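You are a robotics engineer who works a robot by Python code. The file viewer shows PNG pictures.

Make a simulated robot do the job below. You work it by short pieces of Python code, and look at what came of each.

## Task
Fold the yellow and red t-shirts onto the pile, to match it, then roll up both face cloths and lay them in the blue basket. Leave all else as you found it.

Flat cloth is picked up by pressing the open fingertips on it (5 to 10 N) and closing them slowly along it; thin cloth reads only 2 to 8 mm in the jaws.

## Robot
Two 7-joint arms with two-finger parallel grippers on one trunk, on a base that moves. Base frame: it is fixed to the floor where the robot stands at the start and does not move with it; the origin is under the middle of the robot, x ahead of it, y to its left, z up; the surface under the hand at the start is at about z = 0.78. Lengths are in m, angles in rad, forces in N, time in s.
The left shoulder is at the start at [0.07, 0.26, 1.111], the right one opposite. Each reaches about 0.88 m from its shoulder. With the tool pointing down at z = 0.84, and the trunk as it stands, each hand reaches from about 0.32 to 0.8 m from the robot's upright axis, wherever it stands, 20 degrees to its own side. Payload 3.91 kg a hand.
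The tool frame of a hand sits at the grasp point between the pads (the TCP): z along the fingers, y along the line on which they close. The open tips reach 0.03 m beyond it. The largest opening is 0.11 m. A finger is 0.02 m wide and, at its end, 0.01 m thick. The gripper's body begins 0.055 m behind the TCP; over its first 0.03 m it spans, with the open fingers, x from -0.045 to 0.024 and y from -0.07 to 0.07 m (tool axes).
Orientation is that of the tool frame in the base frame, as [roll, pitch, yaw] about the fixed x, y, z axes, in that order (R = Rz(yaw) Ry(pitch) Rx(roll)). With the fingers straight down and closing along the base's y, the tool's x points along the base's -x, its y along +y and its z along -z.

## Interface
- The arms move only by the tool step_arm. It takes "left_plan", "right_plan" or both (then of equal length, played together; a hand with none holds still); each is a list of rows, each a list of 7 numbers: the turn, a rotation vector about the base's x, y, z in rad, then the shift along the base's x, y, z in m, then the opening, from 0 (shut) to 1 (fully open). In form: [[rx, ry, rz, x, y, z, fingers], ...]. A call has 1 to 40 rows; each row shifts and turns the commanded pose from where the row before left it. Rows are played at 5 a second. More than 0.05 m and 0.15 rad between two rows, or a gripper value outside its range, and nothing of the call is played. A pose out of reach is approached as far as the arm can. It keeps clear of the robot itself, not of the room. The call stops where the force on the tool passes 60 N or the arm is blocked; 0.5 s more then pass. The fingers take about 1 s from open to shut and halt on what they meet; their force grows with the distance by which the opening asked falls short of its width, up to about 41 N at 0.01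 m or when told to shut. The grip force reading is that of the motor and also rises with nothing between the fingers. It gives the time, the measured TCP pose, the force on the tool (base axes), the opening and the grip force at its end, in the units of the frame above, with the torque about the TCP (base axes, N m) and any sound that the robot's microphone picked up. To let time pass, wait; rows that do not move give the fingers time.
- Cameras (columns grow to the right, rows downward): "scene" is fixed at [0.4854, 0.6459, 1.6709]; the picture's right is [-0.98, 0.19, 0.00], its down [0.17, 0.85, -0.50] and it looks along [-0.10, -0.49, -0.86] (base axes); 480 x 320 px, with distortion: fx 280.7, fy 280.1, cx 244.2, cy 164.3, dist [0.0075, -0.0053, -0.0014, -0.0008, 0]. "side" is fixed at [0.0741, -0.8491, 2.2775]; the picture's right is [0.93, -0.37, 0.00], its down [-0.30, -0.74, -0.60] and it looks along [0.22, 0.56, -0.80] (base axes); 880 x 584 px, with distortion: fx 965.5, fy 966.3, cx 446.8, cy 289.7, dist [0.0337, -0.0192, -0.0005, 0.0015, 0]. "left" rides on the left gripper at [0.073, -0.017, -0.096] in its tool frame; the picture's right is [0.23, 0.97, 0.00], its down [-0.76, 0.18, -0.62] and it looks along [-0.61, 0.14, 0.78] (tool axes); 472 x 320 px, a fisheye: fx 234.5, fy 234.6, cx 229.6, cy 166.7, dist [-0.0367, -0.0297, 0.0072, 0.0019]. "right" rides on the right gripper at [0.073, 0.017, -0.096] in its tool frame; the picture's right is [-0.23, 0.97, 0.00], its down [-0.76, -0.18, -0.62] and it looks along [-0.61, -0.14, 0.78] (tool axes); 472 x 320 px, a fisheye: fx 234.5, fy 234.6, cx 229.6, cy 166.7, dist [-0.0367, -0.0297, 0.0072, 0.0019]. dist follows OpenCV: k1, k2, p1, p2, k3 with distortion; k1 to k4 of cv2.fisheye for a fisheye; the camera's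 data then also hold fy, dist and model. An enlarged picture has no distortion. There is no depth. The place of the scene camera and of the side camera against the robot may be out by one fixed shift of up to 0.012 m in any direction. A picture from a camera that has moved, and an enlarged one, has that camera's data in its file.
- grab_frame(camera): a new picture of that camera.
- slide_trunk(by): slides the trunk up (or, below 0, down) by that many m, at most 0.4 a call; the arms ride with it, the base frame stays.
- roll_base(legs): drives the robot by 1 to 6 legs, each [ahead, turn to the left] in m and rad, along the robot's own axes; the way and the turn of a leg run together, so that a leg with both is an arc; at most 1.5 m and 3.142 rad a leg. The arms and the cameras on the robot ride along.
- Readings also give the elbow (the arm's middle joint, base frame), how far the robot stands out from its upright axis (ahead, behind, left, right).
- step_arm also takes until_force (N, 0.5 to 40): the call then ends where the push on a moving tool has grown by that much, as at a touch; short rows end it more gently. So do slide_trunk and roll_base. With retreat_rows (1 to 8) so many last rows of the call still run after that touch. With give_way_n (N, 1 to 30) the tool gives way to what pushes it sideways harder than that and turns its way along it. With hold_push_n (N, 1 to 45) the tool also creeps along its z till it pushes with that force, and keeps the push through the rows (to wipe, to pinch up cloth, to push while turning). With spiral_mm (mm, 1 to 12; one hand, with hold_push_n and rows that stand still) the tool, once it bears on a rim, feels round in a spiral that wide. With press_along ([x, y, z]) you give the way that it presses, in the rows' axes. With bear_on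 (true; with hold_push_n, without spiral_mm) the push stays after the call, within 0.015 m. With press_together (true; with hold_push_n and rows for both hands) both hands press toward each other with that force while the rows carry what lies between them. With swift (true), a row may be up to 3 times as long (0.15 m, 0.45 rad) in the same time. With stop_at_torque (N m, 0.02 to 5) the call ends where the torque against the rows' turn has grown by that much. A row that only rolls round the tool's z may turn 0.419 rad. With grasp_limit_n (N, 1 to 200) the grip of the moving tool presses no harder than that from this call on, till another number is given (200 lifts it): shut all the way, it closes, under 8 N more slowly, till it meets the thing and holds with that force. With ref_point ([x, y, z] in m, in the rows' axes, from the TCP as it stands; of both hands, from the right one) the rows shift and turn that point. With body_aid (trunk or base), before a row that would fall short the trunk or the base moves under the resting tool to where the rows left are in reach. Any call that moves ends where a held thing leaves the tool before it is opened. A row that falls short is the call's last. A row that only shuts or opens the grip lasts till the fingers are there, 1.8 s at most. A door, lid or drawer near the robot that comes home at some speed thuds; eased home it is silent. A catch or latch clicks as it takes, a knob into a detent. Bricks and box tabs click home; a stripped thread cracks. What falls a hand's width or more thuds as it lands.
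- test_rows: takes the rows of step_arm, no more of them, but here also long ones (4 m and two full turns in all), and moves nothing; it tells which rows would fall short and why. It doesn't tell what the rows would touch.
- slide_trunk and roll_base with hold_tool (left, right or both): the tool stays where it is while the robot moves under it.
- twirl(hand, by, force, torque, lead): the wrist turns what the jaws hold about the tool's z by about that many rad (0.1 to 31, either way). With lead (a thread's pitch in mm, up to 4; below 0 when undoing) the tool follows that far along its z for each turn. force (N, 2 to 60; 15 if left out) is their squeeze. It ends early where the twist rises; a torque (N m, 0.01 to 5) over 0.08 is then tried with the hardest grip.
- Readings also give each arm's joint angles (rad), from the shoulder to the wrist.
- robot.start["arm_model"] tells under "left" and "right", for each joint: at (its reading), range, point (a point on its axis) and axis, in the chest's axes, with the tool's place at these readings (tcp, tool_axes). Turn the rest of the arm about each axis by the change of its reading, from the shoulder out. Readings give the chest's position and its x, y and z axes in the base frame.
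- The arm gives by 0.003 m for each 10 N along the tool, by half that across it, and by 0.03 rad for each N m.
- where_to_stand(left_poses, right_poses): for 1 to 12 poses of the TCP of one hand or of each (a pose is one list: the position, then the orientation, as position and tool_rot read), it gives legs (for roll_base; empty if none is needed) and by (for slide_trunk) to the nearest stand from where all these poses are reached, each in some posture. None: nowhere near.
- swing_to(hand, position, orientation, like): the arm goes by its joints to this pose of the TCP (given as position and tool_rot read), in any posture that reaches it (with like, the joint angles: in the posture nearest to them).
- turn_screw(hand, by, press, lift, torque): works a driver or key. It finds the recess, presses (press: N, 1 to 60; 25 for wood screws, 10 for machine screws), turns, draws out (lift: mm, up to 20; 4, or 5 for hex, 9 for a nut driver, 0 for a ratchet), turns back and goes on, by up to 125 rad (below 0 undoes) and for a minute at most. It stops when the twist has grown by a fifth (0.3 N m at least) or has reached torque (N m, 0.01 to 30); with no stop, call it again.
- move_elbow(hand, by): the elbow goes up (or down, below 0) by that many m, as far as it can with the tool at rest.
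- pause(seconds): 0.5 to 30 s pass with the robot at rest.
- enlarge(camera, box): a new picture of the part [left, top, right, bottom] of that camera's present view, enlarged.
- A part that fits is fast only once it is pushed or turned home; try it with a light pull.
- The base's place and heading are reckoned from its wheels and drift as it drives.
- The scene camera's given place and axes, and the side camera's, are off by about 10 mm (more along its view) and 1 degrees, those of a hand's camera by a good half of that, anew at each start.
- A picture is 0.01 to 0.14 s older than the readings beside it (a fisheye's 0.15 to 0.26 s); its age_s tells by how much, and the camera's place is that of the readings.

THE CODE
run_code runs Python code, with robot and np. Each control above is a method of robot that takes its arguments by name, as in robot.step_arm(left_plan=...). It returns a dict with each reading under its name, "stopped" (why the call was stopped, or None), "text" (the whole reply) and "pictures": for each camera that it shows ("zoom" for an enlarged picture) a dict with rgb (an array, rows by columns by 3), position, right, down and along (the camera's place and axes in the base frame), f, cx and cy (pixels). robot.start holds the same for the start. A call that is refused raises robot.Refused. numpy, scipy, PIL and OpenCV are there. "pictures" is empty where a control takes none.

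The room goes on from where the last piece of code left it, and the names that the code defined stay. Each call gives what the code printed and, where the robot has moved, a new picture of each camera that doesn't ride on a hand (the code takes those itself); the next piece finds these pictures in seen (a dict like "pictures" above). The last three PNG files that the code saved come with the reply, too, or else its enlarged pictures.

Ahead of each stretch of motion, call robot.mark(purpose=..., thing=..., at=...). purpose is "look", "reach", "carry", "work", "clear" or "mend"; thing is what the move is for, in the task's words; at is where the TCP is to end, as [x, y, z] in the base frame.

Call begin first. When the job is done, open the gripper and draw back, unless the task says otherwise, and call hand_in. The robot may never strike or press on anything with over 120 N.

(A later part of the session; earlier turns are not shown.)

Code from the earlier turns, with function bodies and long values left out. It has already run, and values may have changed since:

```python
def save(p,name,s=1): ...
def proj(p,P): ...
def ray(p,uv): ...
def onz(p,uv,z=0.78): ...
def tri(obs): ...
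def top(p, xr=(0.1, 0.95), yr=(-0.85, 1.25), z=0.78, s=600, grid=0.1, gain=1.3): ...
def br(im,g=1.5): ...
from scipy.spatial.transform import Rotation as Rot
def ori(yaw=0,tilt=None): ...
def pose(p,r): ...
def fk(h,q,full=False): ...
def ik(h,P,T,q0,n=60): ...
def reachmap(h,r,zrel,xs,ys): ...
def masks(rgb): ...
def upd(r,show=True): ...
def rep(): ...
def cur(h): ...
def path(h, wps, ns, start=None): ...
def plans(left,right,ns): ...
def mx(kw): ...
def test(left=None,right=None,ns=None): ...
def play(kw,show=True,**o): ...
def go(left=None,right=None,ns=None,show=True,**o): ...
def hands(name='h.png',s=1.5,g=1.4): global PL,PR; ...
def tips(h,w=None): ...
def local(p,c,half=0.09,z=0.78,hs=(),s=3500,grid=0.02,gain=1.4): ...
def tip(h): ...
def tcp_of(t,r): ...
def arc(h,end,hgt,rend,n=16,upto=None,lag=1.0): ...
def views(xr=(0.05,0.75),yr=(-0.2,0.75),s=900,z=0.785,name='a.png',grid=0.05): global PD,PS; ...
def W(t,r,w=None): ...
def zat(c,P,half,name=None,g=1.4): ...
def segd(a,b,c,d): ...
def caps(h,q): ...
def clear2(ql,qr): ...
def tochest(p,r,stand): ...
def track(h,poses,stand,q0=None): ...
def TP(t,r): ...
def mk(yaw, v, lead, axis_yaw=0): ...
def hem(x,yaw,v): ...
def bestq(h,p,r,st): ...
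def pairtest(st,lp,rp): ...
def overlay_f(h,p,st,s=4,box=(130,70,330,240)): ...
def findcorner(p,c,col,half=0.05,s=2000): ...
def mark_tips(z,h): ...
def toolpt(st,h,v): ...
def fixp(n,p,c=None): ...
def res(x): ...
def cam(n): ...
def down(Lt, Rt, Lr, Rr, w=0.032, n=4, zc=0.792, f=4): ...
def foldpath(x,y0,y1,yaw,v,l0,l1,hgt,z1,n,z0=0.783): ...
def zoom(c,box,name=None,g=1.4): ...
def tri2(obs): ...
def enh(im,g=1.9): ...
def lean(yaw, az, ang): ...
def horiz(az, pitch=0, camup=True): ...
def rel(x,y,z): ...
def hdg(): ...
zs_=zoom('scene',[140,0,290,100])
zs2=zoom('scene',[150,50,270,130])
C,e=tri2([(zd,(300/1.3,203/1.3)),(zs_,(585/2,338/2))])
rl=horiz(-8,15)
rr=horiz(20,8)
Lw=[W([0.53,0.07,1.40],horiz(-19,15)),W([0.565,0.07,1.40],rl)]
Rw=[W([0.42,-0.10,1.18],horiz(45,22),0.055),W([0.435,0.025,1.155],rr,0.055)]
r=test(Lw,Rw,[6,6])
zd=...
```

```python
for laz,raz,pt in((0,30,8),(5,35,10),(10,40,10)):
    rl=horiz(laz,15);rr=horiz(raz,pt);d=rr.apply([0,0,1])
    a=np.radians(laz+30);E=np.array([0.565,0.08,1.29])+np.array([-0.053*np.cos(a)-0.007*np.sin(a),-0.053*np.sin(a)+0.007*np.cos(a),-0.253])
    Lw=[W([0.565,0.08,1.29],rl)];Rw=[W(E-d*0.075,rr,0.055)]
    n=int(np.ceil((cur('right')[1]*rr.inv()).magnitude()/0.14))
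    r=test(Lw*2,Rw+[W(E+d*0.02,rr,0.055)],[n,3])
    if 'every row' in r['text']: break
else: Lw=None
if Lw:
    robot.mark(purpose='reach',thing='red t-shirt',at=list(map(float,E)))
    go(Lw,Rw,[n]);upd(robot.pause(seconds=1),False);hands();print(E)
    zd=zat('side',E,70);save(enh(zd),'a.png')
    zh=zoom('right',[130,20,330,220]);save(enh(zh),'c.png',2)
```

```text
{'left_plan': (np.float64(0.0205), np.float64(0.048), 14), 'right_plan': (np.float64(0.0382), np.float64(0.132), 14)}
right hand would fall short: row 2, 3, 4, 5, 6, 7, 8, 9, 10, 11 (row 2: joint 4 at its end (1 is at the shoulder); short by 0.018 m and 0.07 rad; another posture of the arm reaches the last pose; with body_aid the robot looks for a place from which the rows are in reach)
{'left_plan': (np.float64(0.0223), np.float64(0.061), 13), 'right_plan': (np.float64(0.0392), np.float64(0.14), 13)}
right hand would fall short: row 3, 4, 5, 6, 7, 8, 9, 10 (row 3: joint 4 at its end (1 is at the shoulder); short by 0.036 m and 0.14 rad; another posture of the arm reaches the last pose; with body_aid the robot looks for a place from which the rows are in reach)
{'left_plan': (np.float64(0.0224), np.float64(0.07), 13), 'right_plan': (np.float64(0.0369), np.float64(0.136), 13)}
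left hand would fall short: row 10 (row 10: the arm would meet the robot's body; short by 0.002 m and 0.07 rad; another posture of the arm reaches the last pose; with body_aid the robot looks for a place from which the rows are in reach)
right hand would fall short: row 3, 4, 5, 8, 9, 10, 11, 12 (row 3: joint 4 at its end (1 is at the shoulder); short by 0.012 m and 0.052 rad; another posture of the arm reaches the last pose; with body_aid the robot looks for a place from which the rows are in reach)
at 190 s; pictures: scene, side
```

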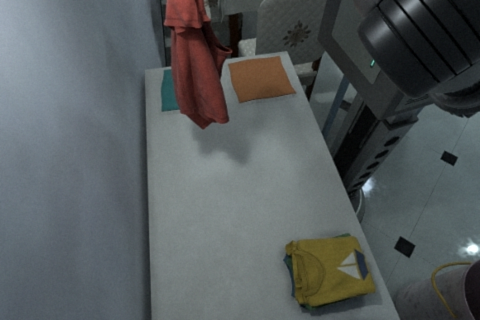

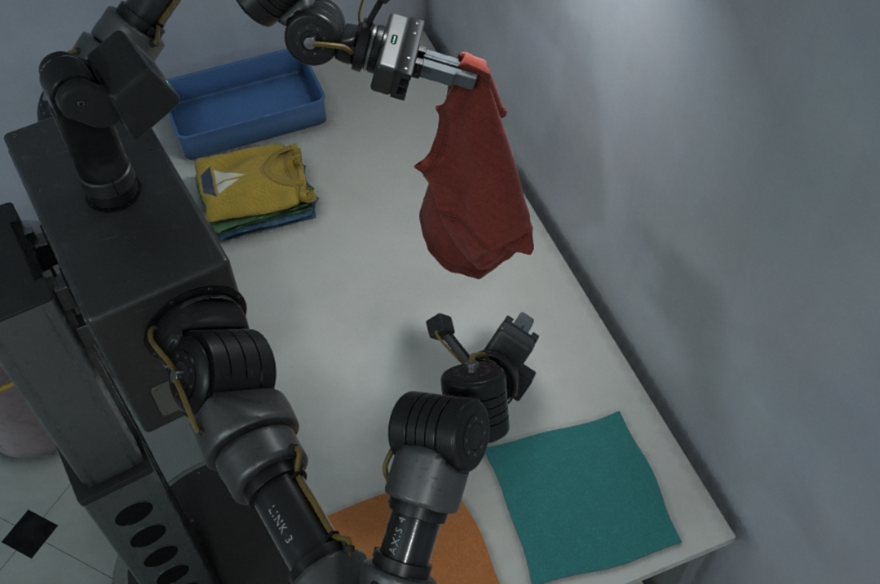

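```python
from scipy.spatial.transform import Slerp
def mid(a,b,u=0.5): return Slerp([0,1],Rot.concatenate([a,b]))(u)
found=False
for laz,raz,pt in((0,30,5),(0,30,0),(0,35,0)):
    rl=horiz(laz,15);rr=horiz(raz,pt);d=rr.apply([0,0,1])
    a=np.radians(laz+30);E=np.array([0.57,0.08,1.28])+np.array([-0.053*np.cos(a)-0.007*np.sin(a),-0.053*np.sin(a)+0.007*np.cos(a),-0.253])
    Lw=[W([0.53,0.075,1.335],mid(cur('left')[1],rl)),W([0.57,0.08,1.28],rl)]
    Rw=[W([0.47,-0.15,1.04],mid(cur('right')[1],rr,0.45),0.055),W(E-d*0.065,rr,0.055)]
    r=test(Lw+Lw[-1:],Rw+[W(E+d*0.02,rr,0.055)],[6,7,3])
    if 'every row' in r['text']: found=True;break
if found:
    robot.mark(purpose='reach',thing='red t-shirt',at=list(map(float,E)))
    go(Lw,Rw,[6,7]);upd(robot.pause(seconds=1),False);hands();print(E)
    zd=zat('side',E,70);save(enh(zd),'a.png')
    zh=zoom('right',[130,20,330,220]);save(enh(zh),'c.png',2)
```

```text
{'left_plan': (np.float64(0.0135), np.float64(0.044), 16), 'right_plan': (np.float64(0.0464), np.float64(0.114), 16)}
right hand would fall short: row 13 (row 13: joint 7 at its end (1 is at the shoulder); short by 0.017 m and 0.087 rad; another posture of the arm reaches the last pose; with body_aid the robot looks for a place from which the rows are in reach)
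{'left_plan': (np.float64(0.0135), np.float64(0.044), 16), 'right_plan': (np.float64(0.0461), np.float64(0.116), 16)}
every row is in reach
t 194.3 stopped None
  left [0.5423 0.0801 1.2875] rv [-109.3    0.5  142.9] F [-0.7, 0.0, 0.3] w 0.0036 gf 14.4 q [ 2.32 -0.25 -2.01  1.81 -1.27 -0.66  0.43] el [0.27, 0.257, 1.519]
  right [0.4397 0.0122 1.0268] rv [ 110.2   29.4 -110.4] F [0.3, -1.7, -0.9] w 0.0538 gf 0.0 q [ 0.61  0.63 -1.71  2.27  1.29 -0.51 -3.01] el [0.268, -0.348, 1.016]
["left joints allow a turn about the tool's z of: [0.524, -2.618]", "right joints allow a turn about the tool's z of: [5.934, 0.0]"]
[0.52060065 0.05956218 1.027     ]
at 196 s; pictures: scene, side, h.png, a.png, c.png
```

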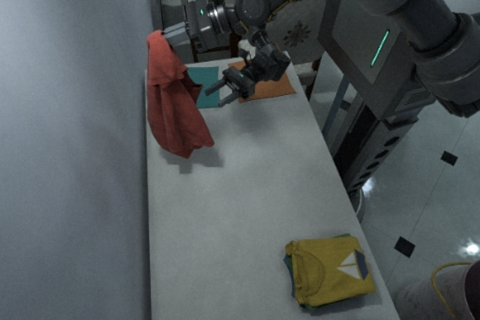

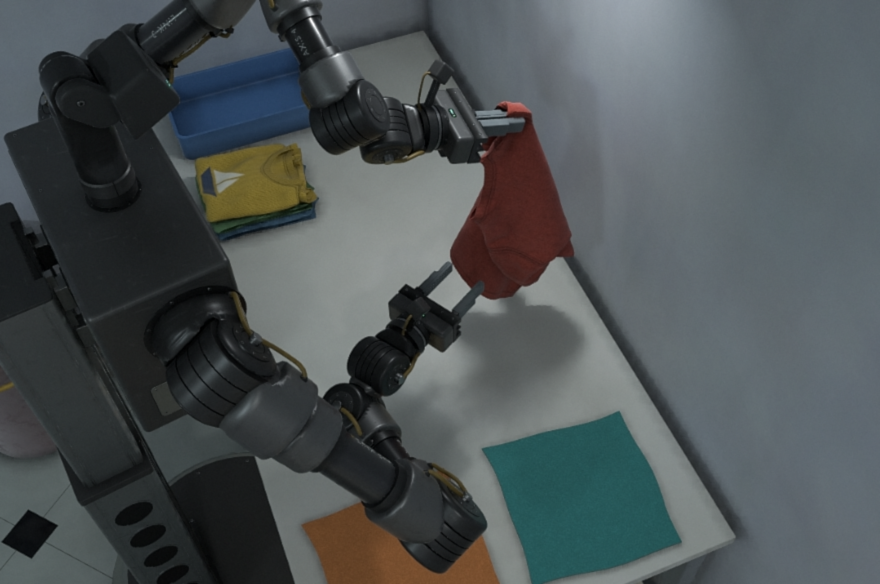

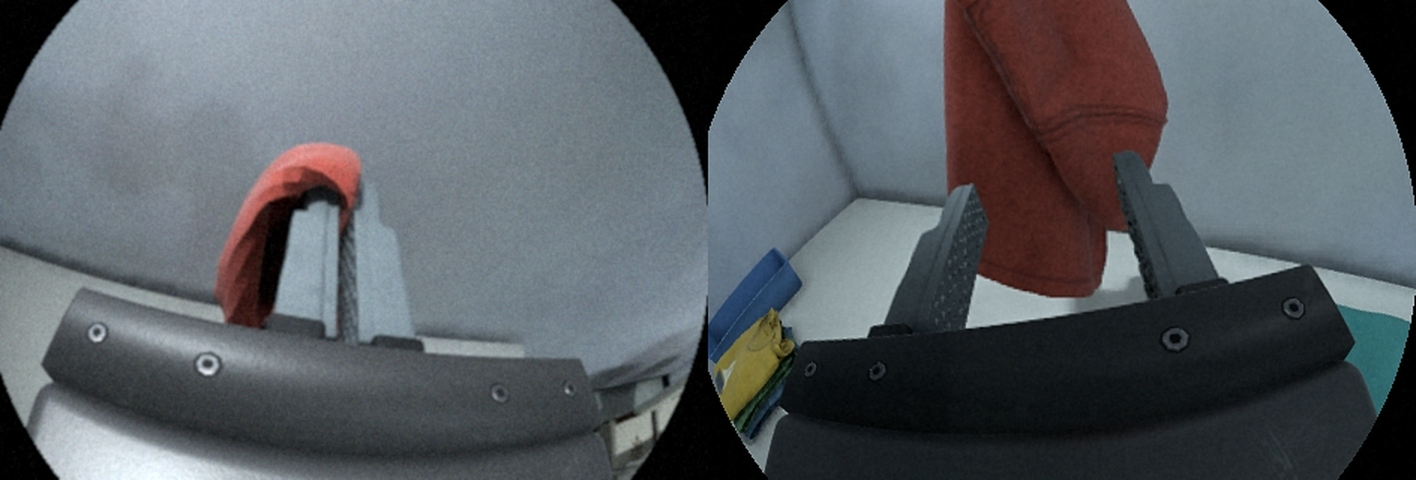

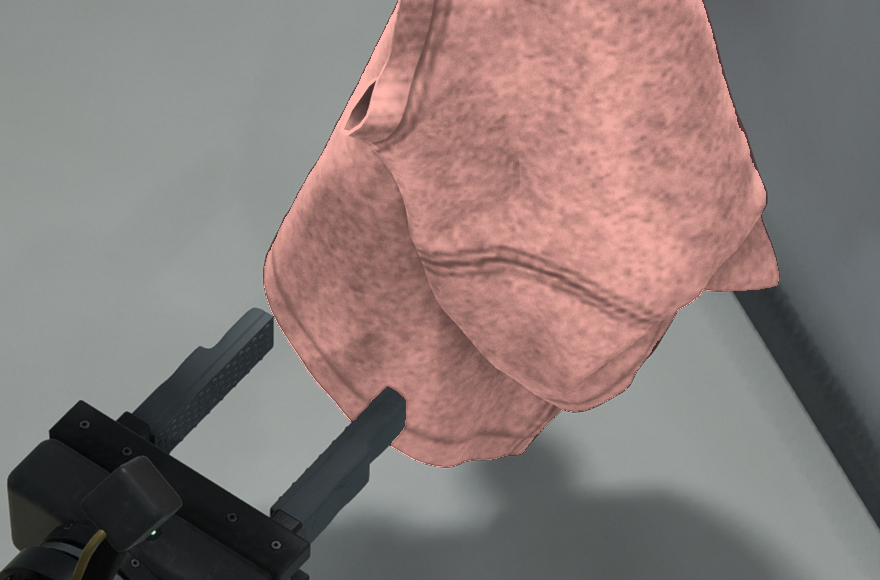

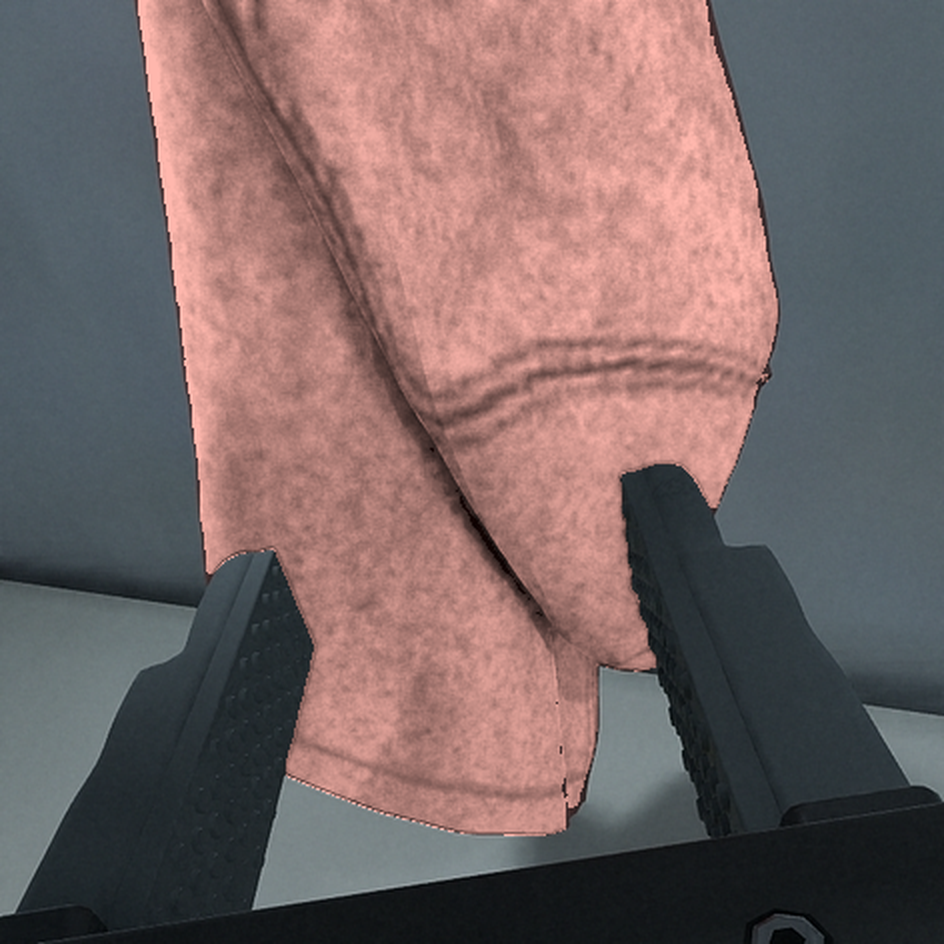

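```python
zr=zat('scene',[0.53,0.08,1.03],40);save(enh(zr),'b.png',2)
J,e=tri2([(zd,(420,258)),(zh,(432/2,425/2))]);print('J',J,e)
print('arm1',tri2([(zd,(500,258)),(zh,(540/2,368/2))]),'arm2',tri2([(zd,(650,315)),(zh,(760/2,378/2))]))
print('edge up',tri2([(zd,(398,180)),(zh,(320/2,215/2))]),'edge low',tri2([(zd,(500,368)),(zh,(540/2,612/2))]))
print(tip('right'))
```

```text
J [0.5197 0.0637 1.0255] 0.0022
arm1 (array([0.5492, 0.0507, 1.0263]), np.float64(0.002)) arm2 (array([0.6017, 0.0154, 1.0027]), np.float64(0.0001))
edge up (array([0.5108, 0.0696, 1.0711]), np.float64(0.0026)) edge low (array([0.5556, 0.0627, 0.9466]), np.float64(0.0086))
[0.4655686  0.02722086 1.0269248 ]
at 196 s; pictures: b.png
```

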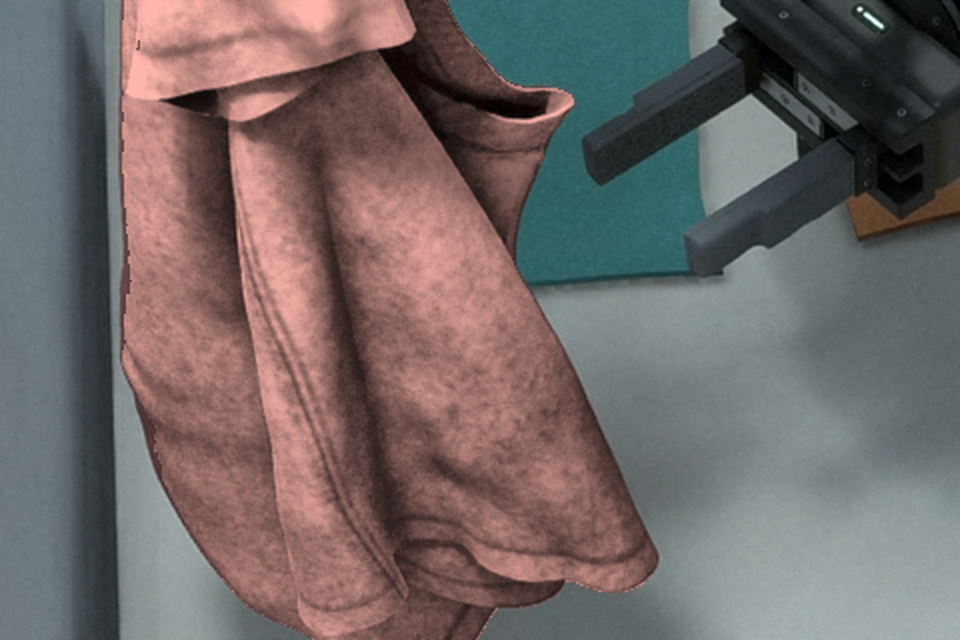

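```python
for raz in(10,15,20,25,30):
    rr=horiz(raz,0);d=rr.apply([0,0,1]);lft=np.array([-d[1],d[0],0])
    G=J+[0,0,0.004]+d*0.02-lft*0.011
    Rw=[W(G-d*0.035,rr,0.046),W(G,rr,0.044),W(G+lft*0.008,rr,0.0),W(G+lft*0.008,rr,0.0)]
    r=test(None,Rw,[3,3,5,1])
    if 'every row' in r['text']: break
else: Rw=None
if Rw:
    print(raz);go(None,Rw,[3,3,5,1]);hands()
    zd=zat('side',J,60);save(enh(zd),'a.png')
    zr=zat('scene',[0.53,0.08,1.03],40);save(enh(zr),'b.png',2)
```

```text
{'right_plan': (np.float64(0.0195), np.float64(0.117), 12)}
right hand would fall short: row 1, 2, 3 (row 1: joint 5, 7 at its end (1 is at the shoulder); short by 0.017 m and 0.105 rad; another posture of the arm reaches the last pose; with body_aid the robot looks for a place from which the rows are in reach)
{'right_plan': (np.float64(0.0186), np.float64(0.088), 12)}
right hand would fall short: row 1, 2, 3 (row 1: joint 5, 7 at its end (1 is at the shoulder); short by 0.014 m and 0.07 rad; another posture of the arm reaches the last pose; with body_aid the robot looks for a place from which the rows are in reach)
{'right_plan': (np.float64(0.0181), np.float64(0.058), 12)}
right hand would fall short: row 1, 2, 3 (row 1: joint 5, 7 at its end (1 is at the shoulder); short by 0.007 m and 0.035 rad; another posture of the arm reaches the last pose; with body_aid the robot looks for a place from which the rows are in reach)
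{'right_plan': (np.float64(0.0182), np.float64(0.029), 12)}
every row is in reach
25
t 199.4 stopped None
  left [0.5422 0.0802 1.2876] rv [-109.2    0.5  142.8] F [-0.3, 0.1, 0.2] w 0.0036 gf 13.9 q [ 2.32 -0.25 -2.01  1.81 -1.27 -0.66  0.43] el [0.27, 0.257, 1.519]
  right [0.5113 0.0576 1.0298] rv [ 113.9   25.3 -113.5] F [0.6, -2.0, -0.5] w 0.0023 gf 40.9 q [ 0.63  0.47 -1.49  2.03  1.13 -0.62 -2.9 ] el [0.286, -0.292, 1.001]
["right joints allow a turn about the tool's z of: [6.109, -0.175]"]
at 200 s; pictures: scene, side, h.png, a.png, b.png
```

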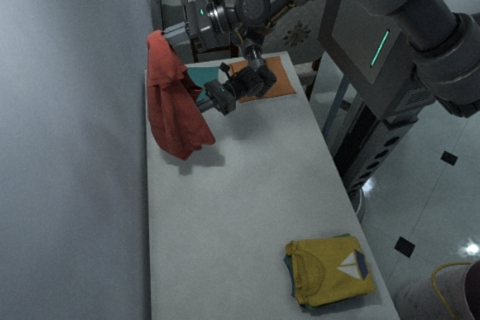

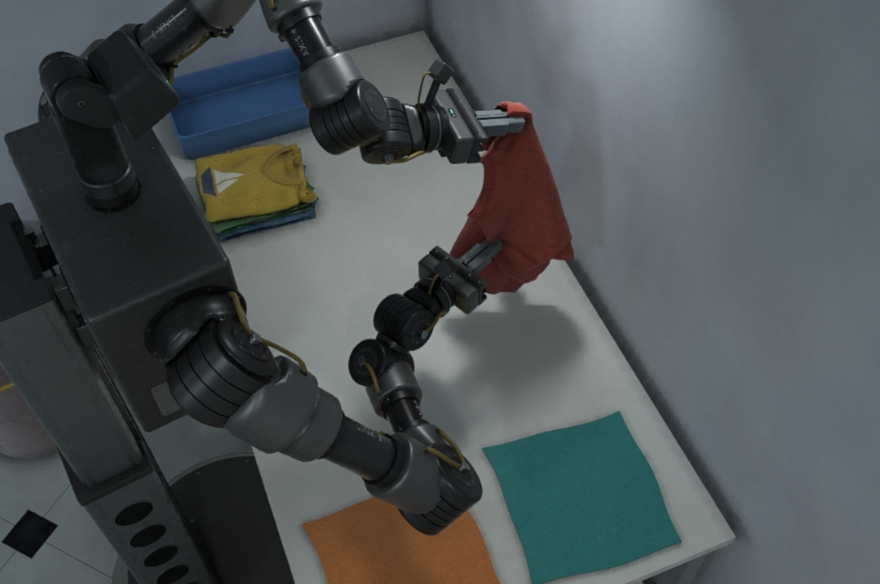

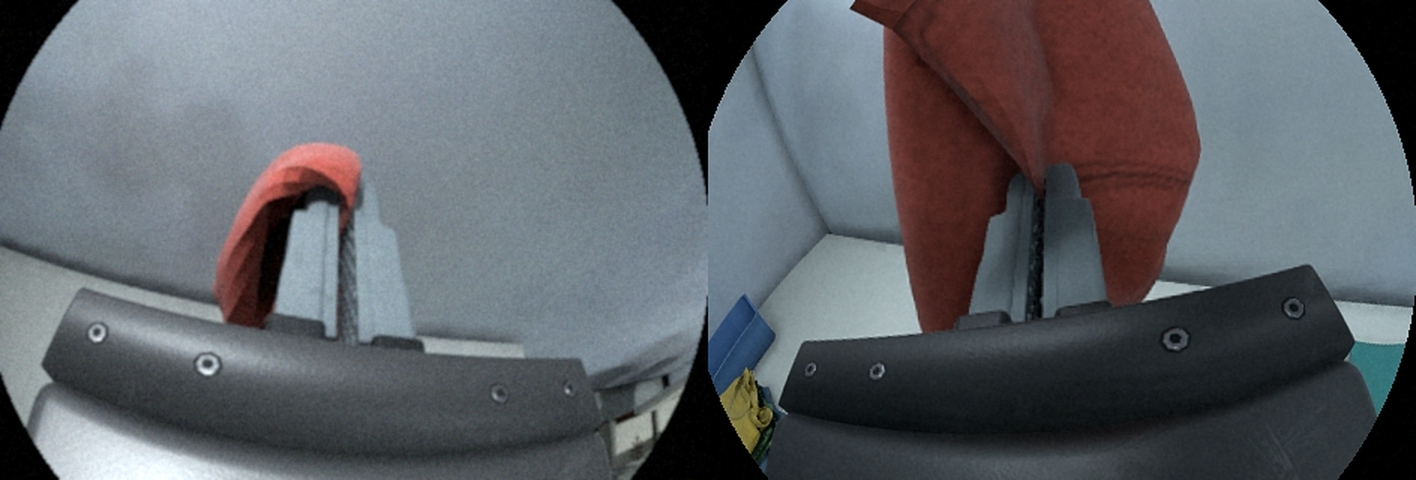

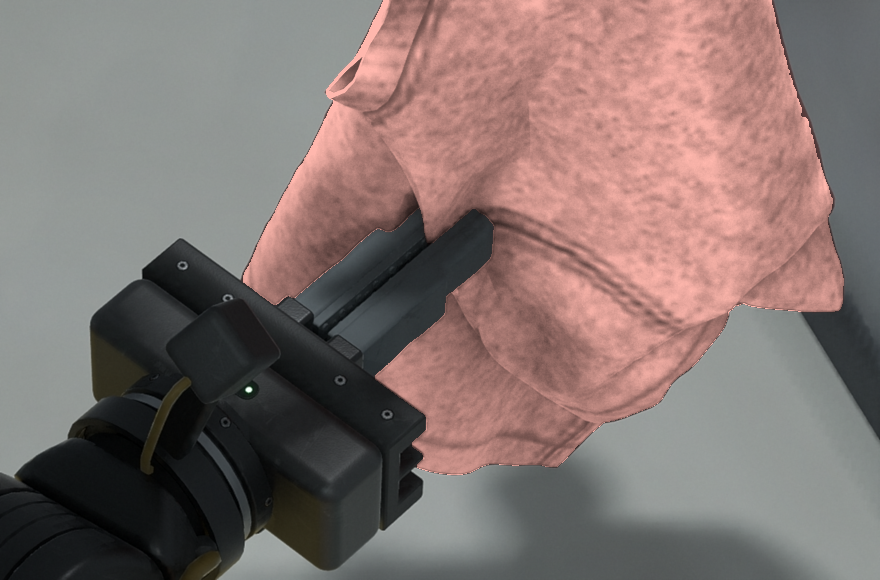

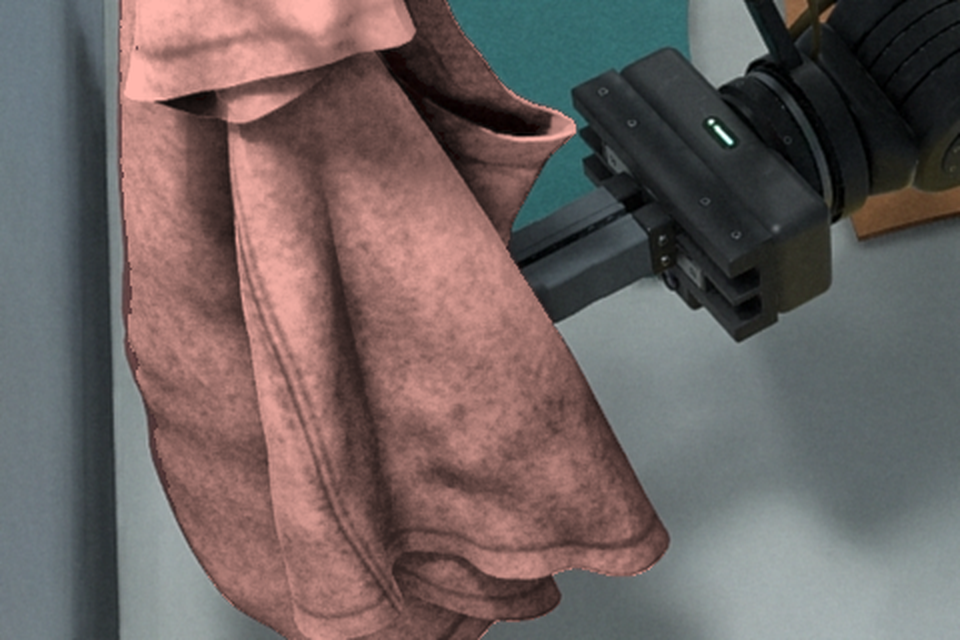

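```python
def spreadpath(Lt,Rt,rL,rR,n=4,bump=(0,0,0)):
    l0,r0=tip('left'),tip('right');Lt=np.array(Lt);Rt=np.array(Rt)
    v0=l0-r0;v1=Lt-Rt;c0=(l0+r0)/2;c1=(Lt+Rt)/2
    ax=np.cross(v0,v1);an=np.arccos(v0@v1/np.linalg.norm(v0)/np.linalg.norm(v1));ax/=np.linalg.norm(ax)
    Lw=[];Rw=[]
    for i in range(1,n+1):
        u=i/n;v=Rot.from_rotvec(ax*an*u).apply(v0/np.linalg.norm(v0))*(np.linalg.norm(v0)*(1-u)+np.linalg.norm(v1)*u-0.015*np.sin(np.pi*u))
        c=c0+(c1-c0)*u+np.array(bump)*np.sin(np.pi*u)
        Lw.append(W(c+v/2,mid(cur('left')[1],rL,u)));Rw.append(W(c-v/2,mid(cur('right')[1],rR,u)))
    return Lw,Rw
for X,an,bump in((0.55,30,(0,0,0)),(0.55,15,(0,0,0)),(0.55,30,(0,0,-0.04)),(0.58,40,(0,0,0))):
    Lw,Rw=spreadpath([X,0.265,1.28],[X,0.003,1.28],lean(270,180,an),lean(-90,180,an),4,bump)
    print(X,an,bump);r=test(Lw,Rw,[5]*4)
```

```text
0.55 30 (0, 0, 0)
{'left_plan': (np.float64(0.0128), np.float64(0.086), 20), 'right_plan': (np.float64(0.0169), np.float64(0.083), 20)}
every row is in reach
0.55 15 (0, 0, 0)
{'left_plan': (np.float64(0.0127), np.float64(0.091), 20), 'right_plan': (np.float64(0.017), np.float64(0.088), 20)}
every row is in reach
0.55 30 (0, 0, -0.04)
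{'left_plan': (np.float64(0.0118), np.float64(0.086), 20), 'right_plan': (np.float64(0.0239), np.float64(0.083), 20)}
every row is in reach
0.58 40 (0, 0, 0)
{'left_plan': (np.float64(0.013), np.float64(0.083), 20), 'right_plan': (np.float64(0.0171), np.float64(0.081), 20)}
every row is in reach
at 200 s; pictures: scene, side
```

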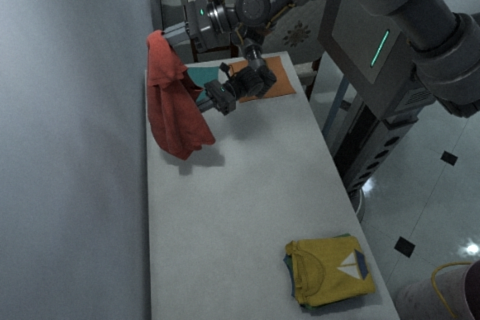

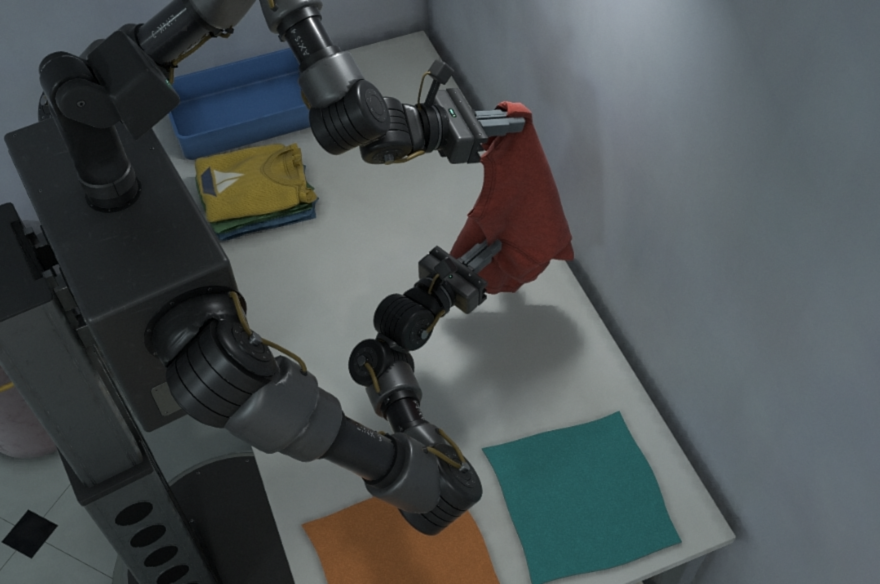

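```python
Lw,Rw=spreadpath([0.56,0.272,1.27],[0.56,0.010,1.27],lean(270,180,20),lean(-90,180,20),4)
robot.mark(purpose='work',thing='red t-shirt',at=list(map(float,Lw[-1][0])))
r=test(Lw,Rw,[4]*4)
if 'every row' in r['text']:
    go(Lw,Rw,[4]*4);upd(robot.pause(seconds=1),False);hands()
    zd=zat('side',[0.56,0.14,1.05],150);save(enh(zd),'a.png')
    zr=zat('scene',[0.56,0.14,1.05],85);save(enh(zr),'b.png',2)
```

```text
{'left_plan': (np.float64(0.016), np.float64(0.112), 16), 'right_plan': (np.float64(0.0207), np.float64(0.108), 16)}
every row is in reach
t 204.6 stopped None
  left [0.5488 0.2725 1.2982] rv [ 15.5 -15.1 -89.4] F [-0.1, -0.6, 0.2] w 0.0034 gf 13.8 q [ 2.31  0.17 -2.03  1.37 -1.23  0.48  1.05] el [0.261, 0.414, 1.53]
  right [0.549  0.0101 1.2981] rv [ 15.3 -15.7 -89.1] F [0.4, -0.2, -1.1] w 0.0023 gf 40.5 q [ 2.4   0.22 -2.07  1.58 -1.24  0.46 -1.7 ] el [0.327, -0.194, 1.552]
["left joints allow a turn about the tool's z of: [4.363, -1.92]", "right joints allow a turn about the tool's z of: [4.712, -1.396]"]
at 206 s; pictures: scene, side, h.png, a.png, b.png
```

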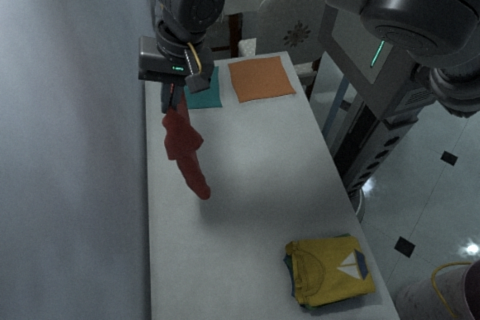

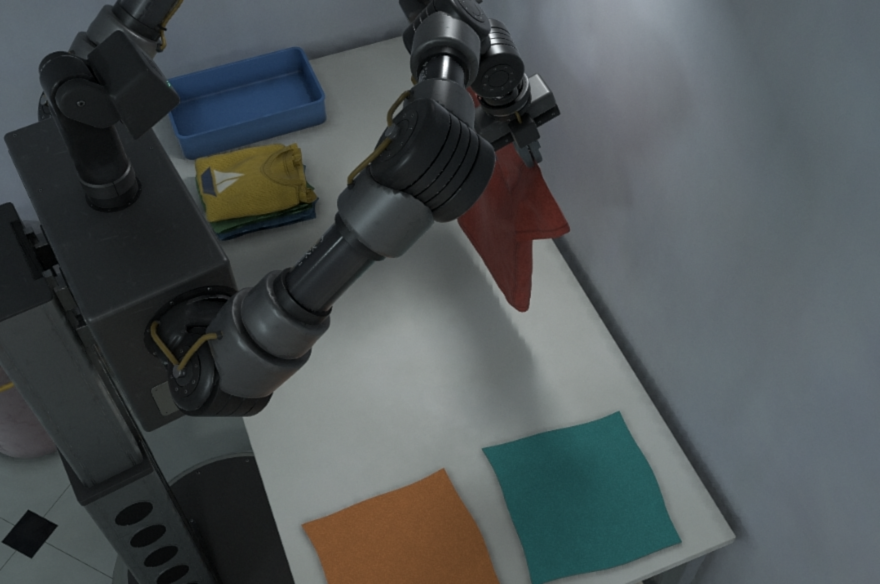

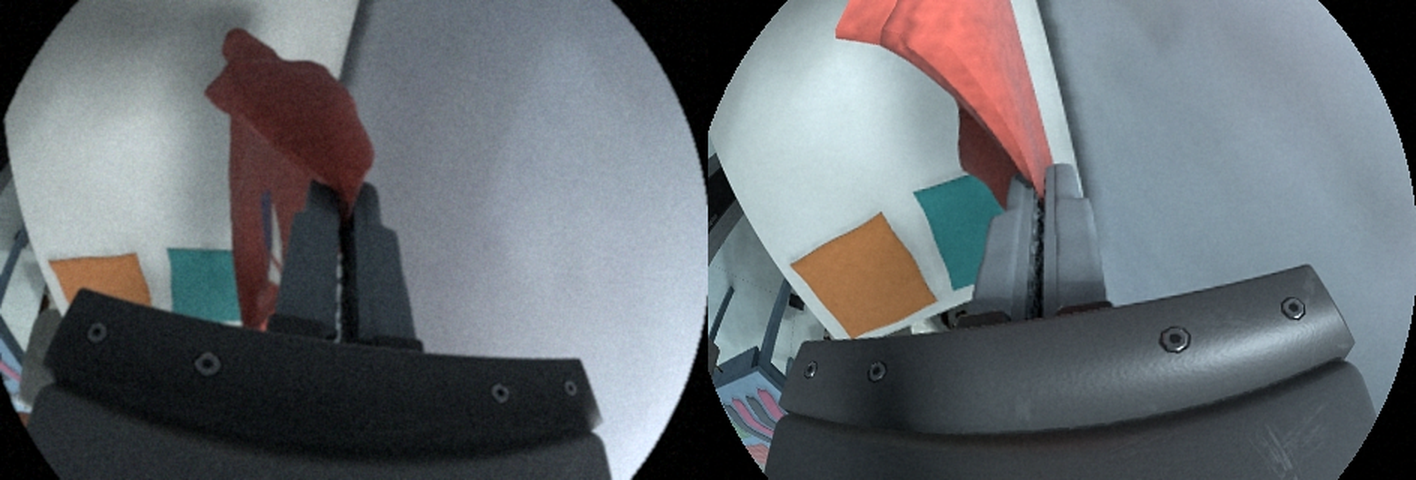

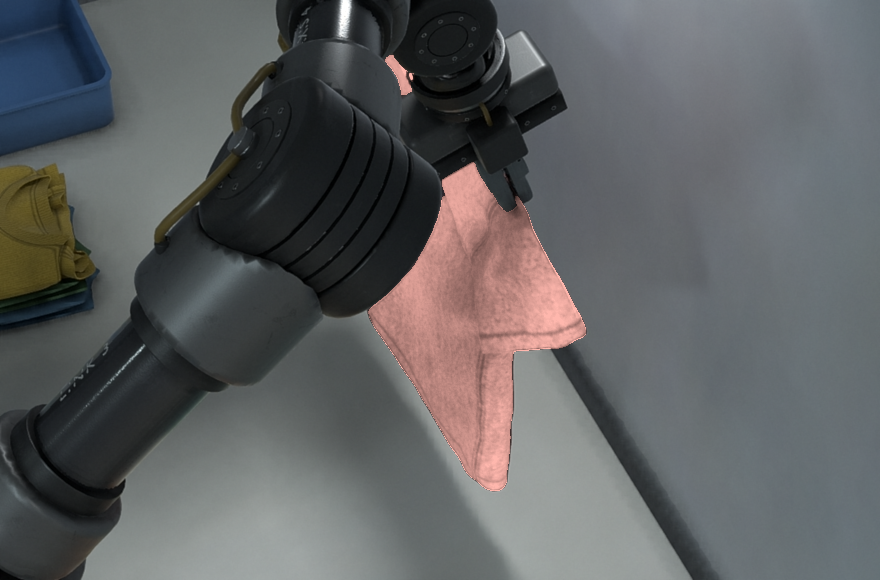

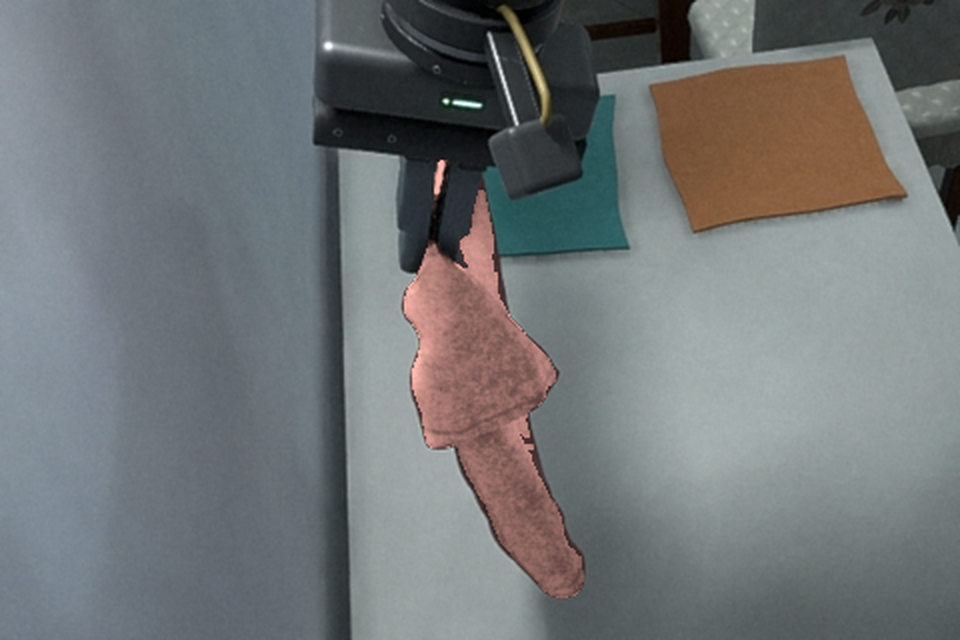

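```python
def lay(pts,yl=0.272,yr=0.008):
    return [W([x,yl,z],lean(270,180,a)) for x,z,a in pts],[W([x,yr,z],lean(-90,180,a)) for x,z,a in pts]
for end,a in((0.225,10),(0.225,0),(0.24,10),(0.24,0)):
    pts=[(0.635,1.235,25),(0.615,1.19,25),(0.545,1.125,22),(0.41,0.99,15),(0.295,0.875,a*0.5),(end,0.80,a)]
    Lw,Rw=lay(pts);print(end,a);r=test(Lw,Rw,[3,2,3,5,5,5])
```

```text
0.225 10
{'left_plan': (np.float64(0.04), np.float64(0.035), 23), 'right_plan': (np.float64(0.0399), np.float64(0.035), 23)}
every row is in reach
0.225 0
{'left_plan': (np.float64(0.04), np.float64(0.052), 23), 'right_plan': (np.float64(0.0399), np.float64(0.052), 23)}
every row is in reach
0.24 10
{'left_plan': (np.float64(0.04), np.float64(0.035), 23), 'right_plan': (np.float64(0.0399), np.float64(0.035), 23)}
every row is in reach
0.24 0
{'left_plan': (np.float64(0.04), np.float64(0.052), 23), 'right_plan': (np.float64(0.0399), np.float64(0.052), 23)}
every row is in reach
at 206 s; pictures: scene, side
```

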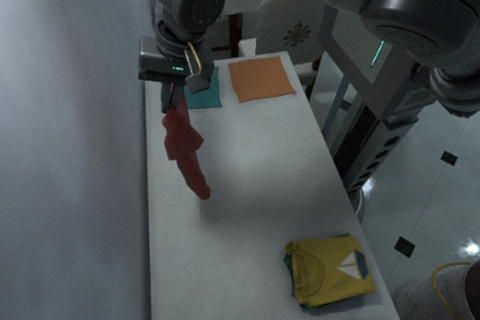

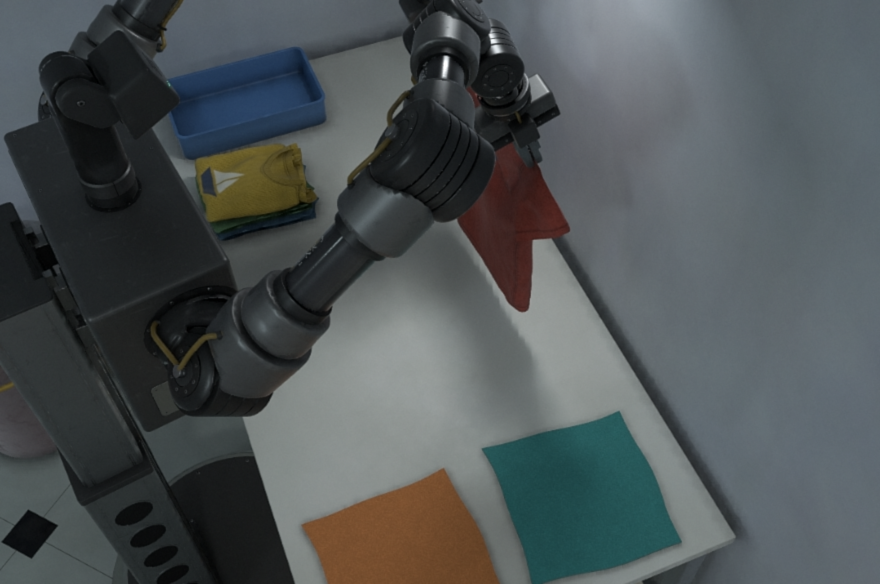

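```python
pts=[(0.63,1.235,25),(0.61,1.19,25),(0.54,1.125,22),(0.405,0.99,18),(0.30,0.885,14)]
Lw,Rw=lay(pts)
robot.mark(purpose='work',thing='red t-shirt',at=[0.22,0.272,0.83])
go(Lw,Rw,[3,3,3,6,5]);hands();views(yr=(-0.2,0.55),s=1000)
```

```text
t 211.4 stopped None
  left [0.2934 0.2705 0.9142] rv [ 11.1 -11.1 -89.4] F [-0.2, -0.4, -0.1] w 0.0034 gf 14.0 q [ 1.65  0.19 -2.25  2.35 -1.1  -0.62  1.92] el [0.347, 0.438, 1.296]
  right [0.2942 0.0057 0.9132] rv [ 11.  -11.2 -89.4] F [-0.2, 0.3, -0.7] w 0.0023 gf 40.7 q [ 1.68 -0.12 -2.29  2.37 -1.18 -0.56 -0.56] el [0.417, -0.055, 1.303]
["left joints allow a turn about the tool's z of: [4.887, -1.047]", "right joints allow a turn about the tool's z of: [3.491, -2.443]"]
at 212 s; pictures: scene, side, h.png, a.png
```

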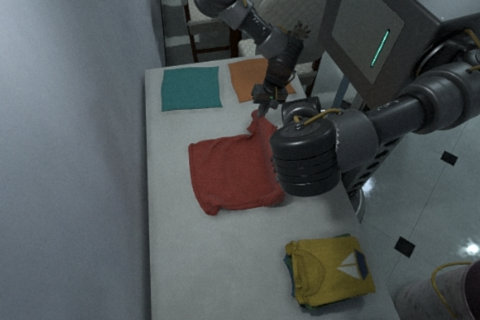

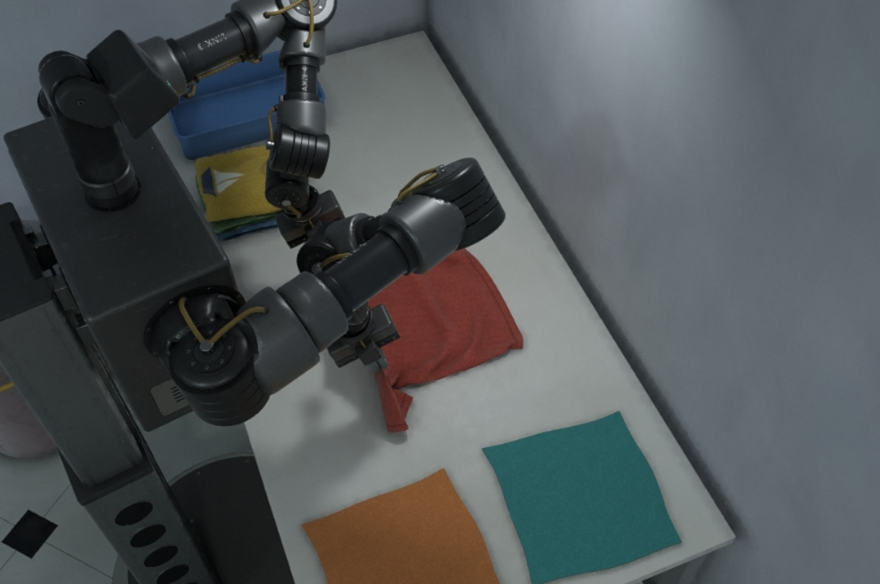

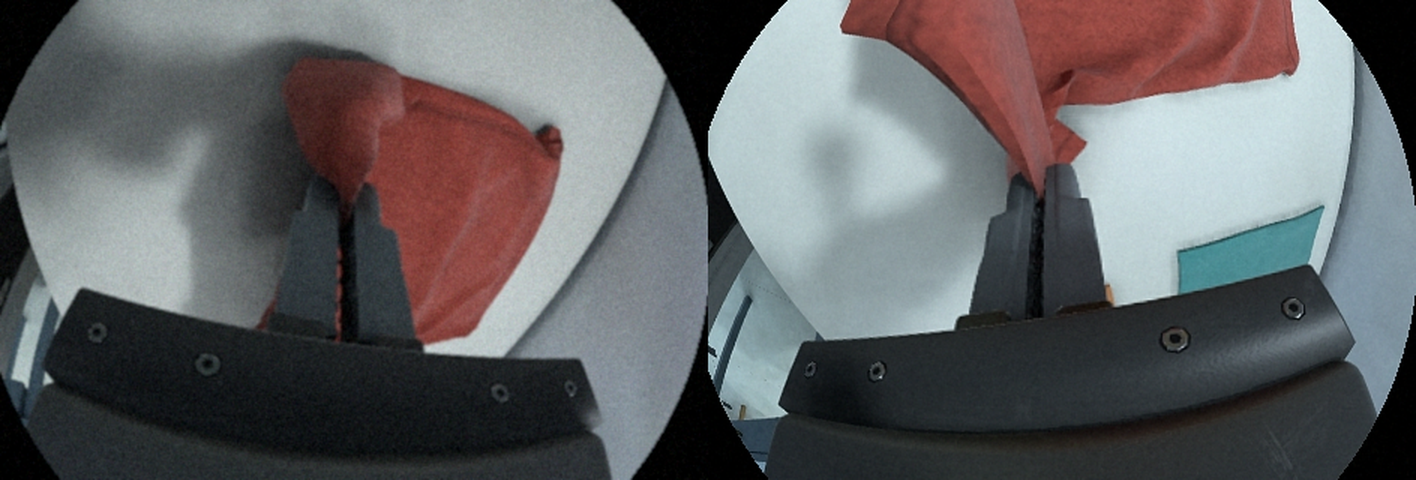

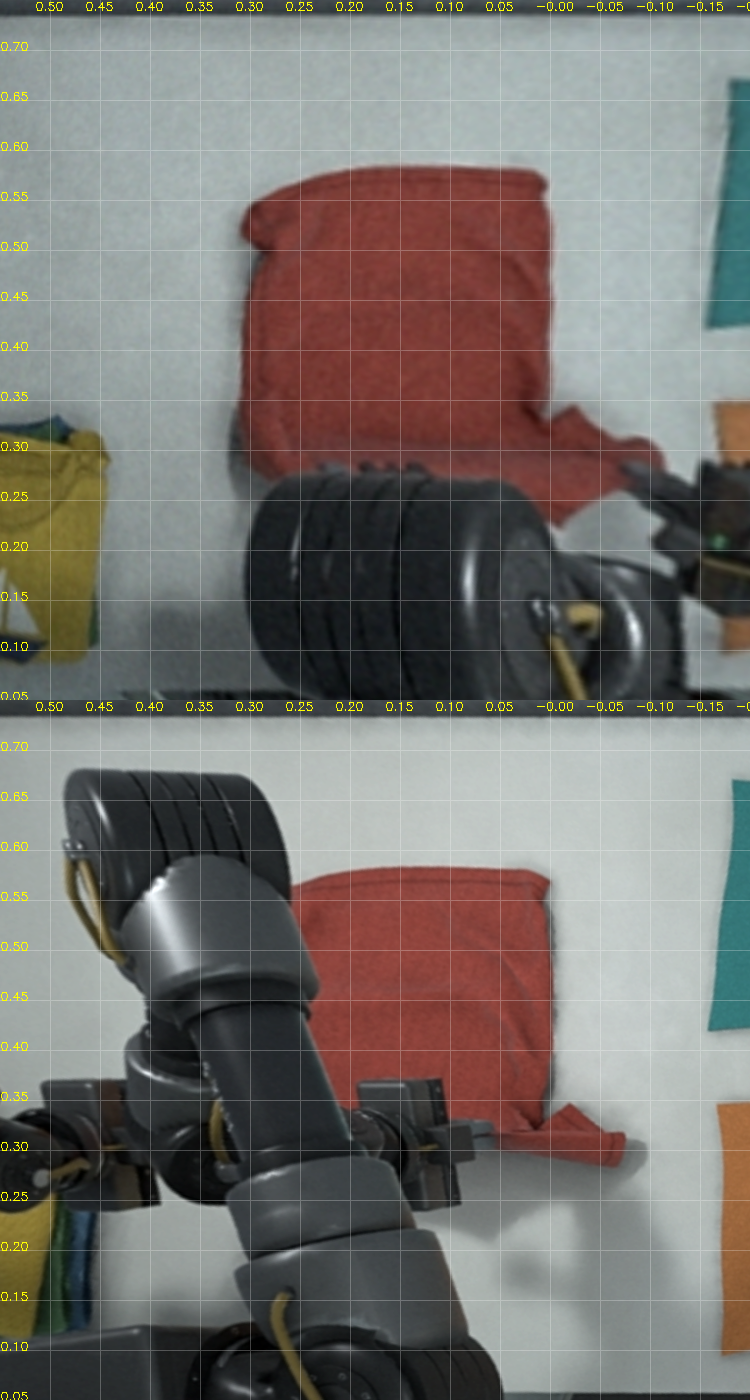

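```python
zd=zat('side',[0.52,0.08,0.79],62);save(enh(zd),'a.png',1.2)
zr=zat('scene',[0.46,0.2,0.79],42);save(enh(zr),'b.png',2.2)
zl=zoom('left',[180,20,390,230]);save(enh(zl),'c.png',2)
```

```text
at 212 s; pictures: a.png, b.png, c.png
```

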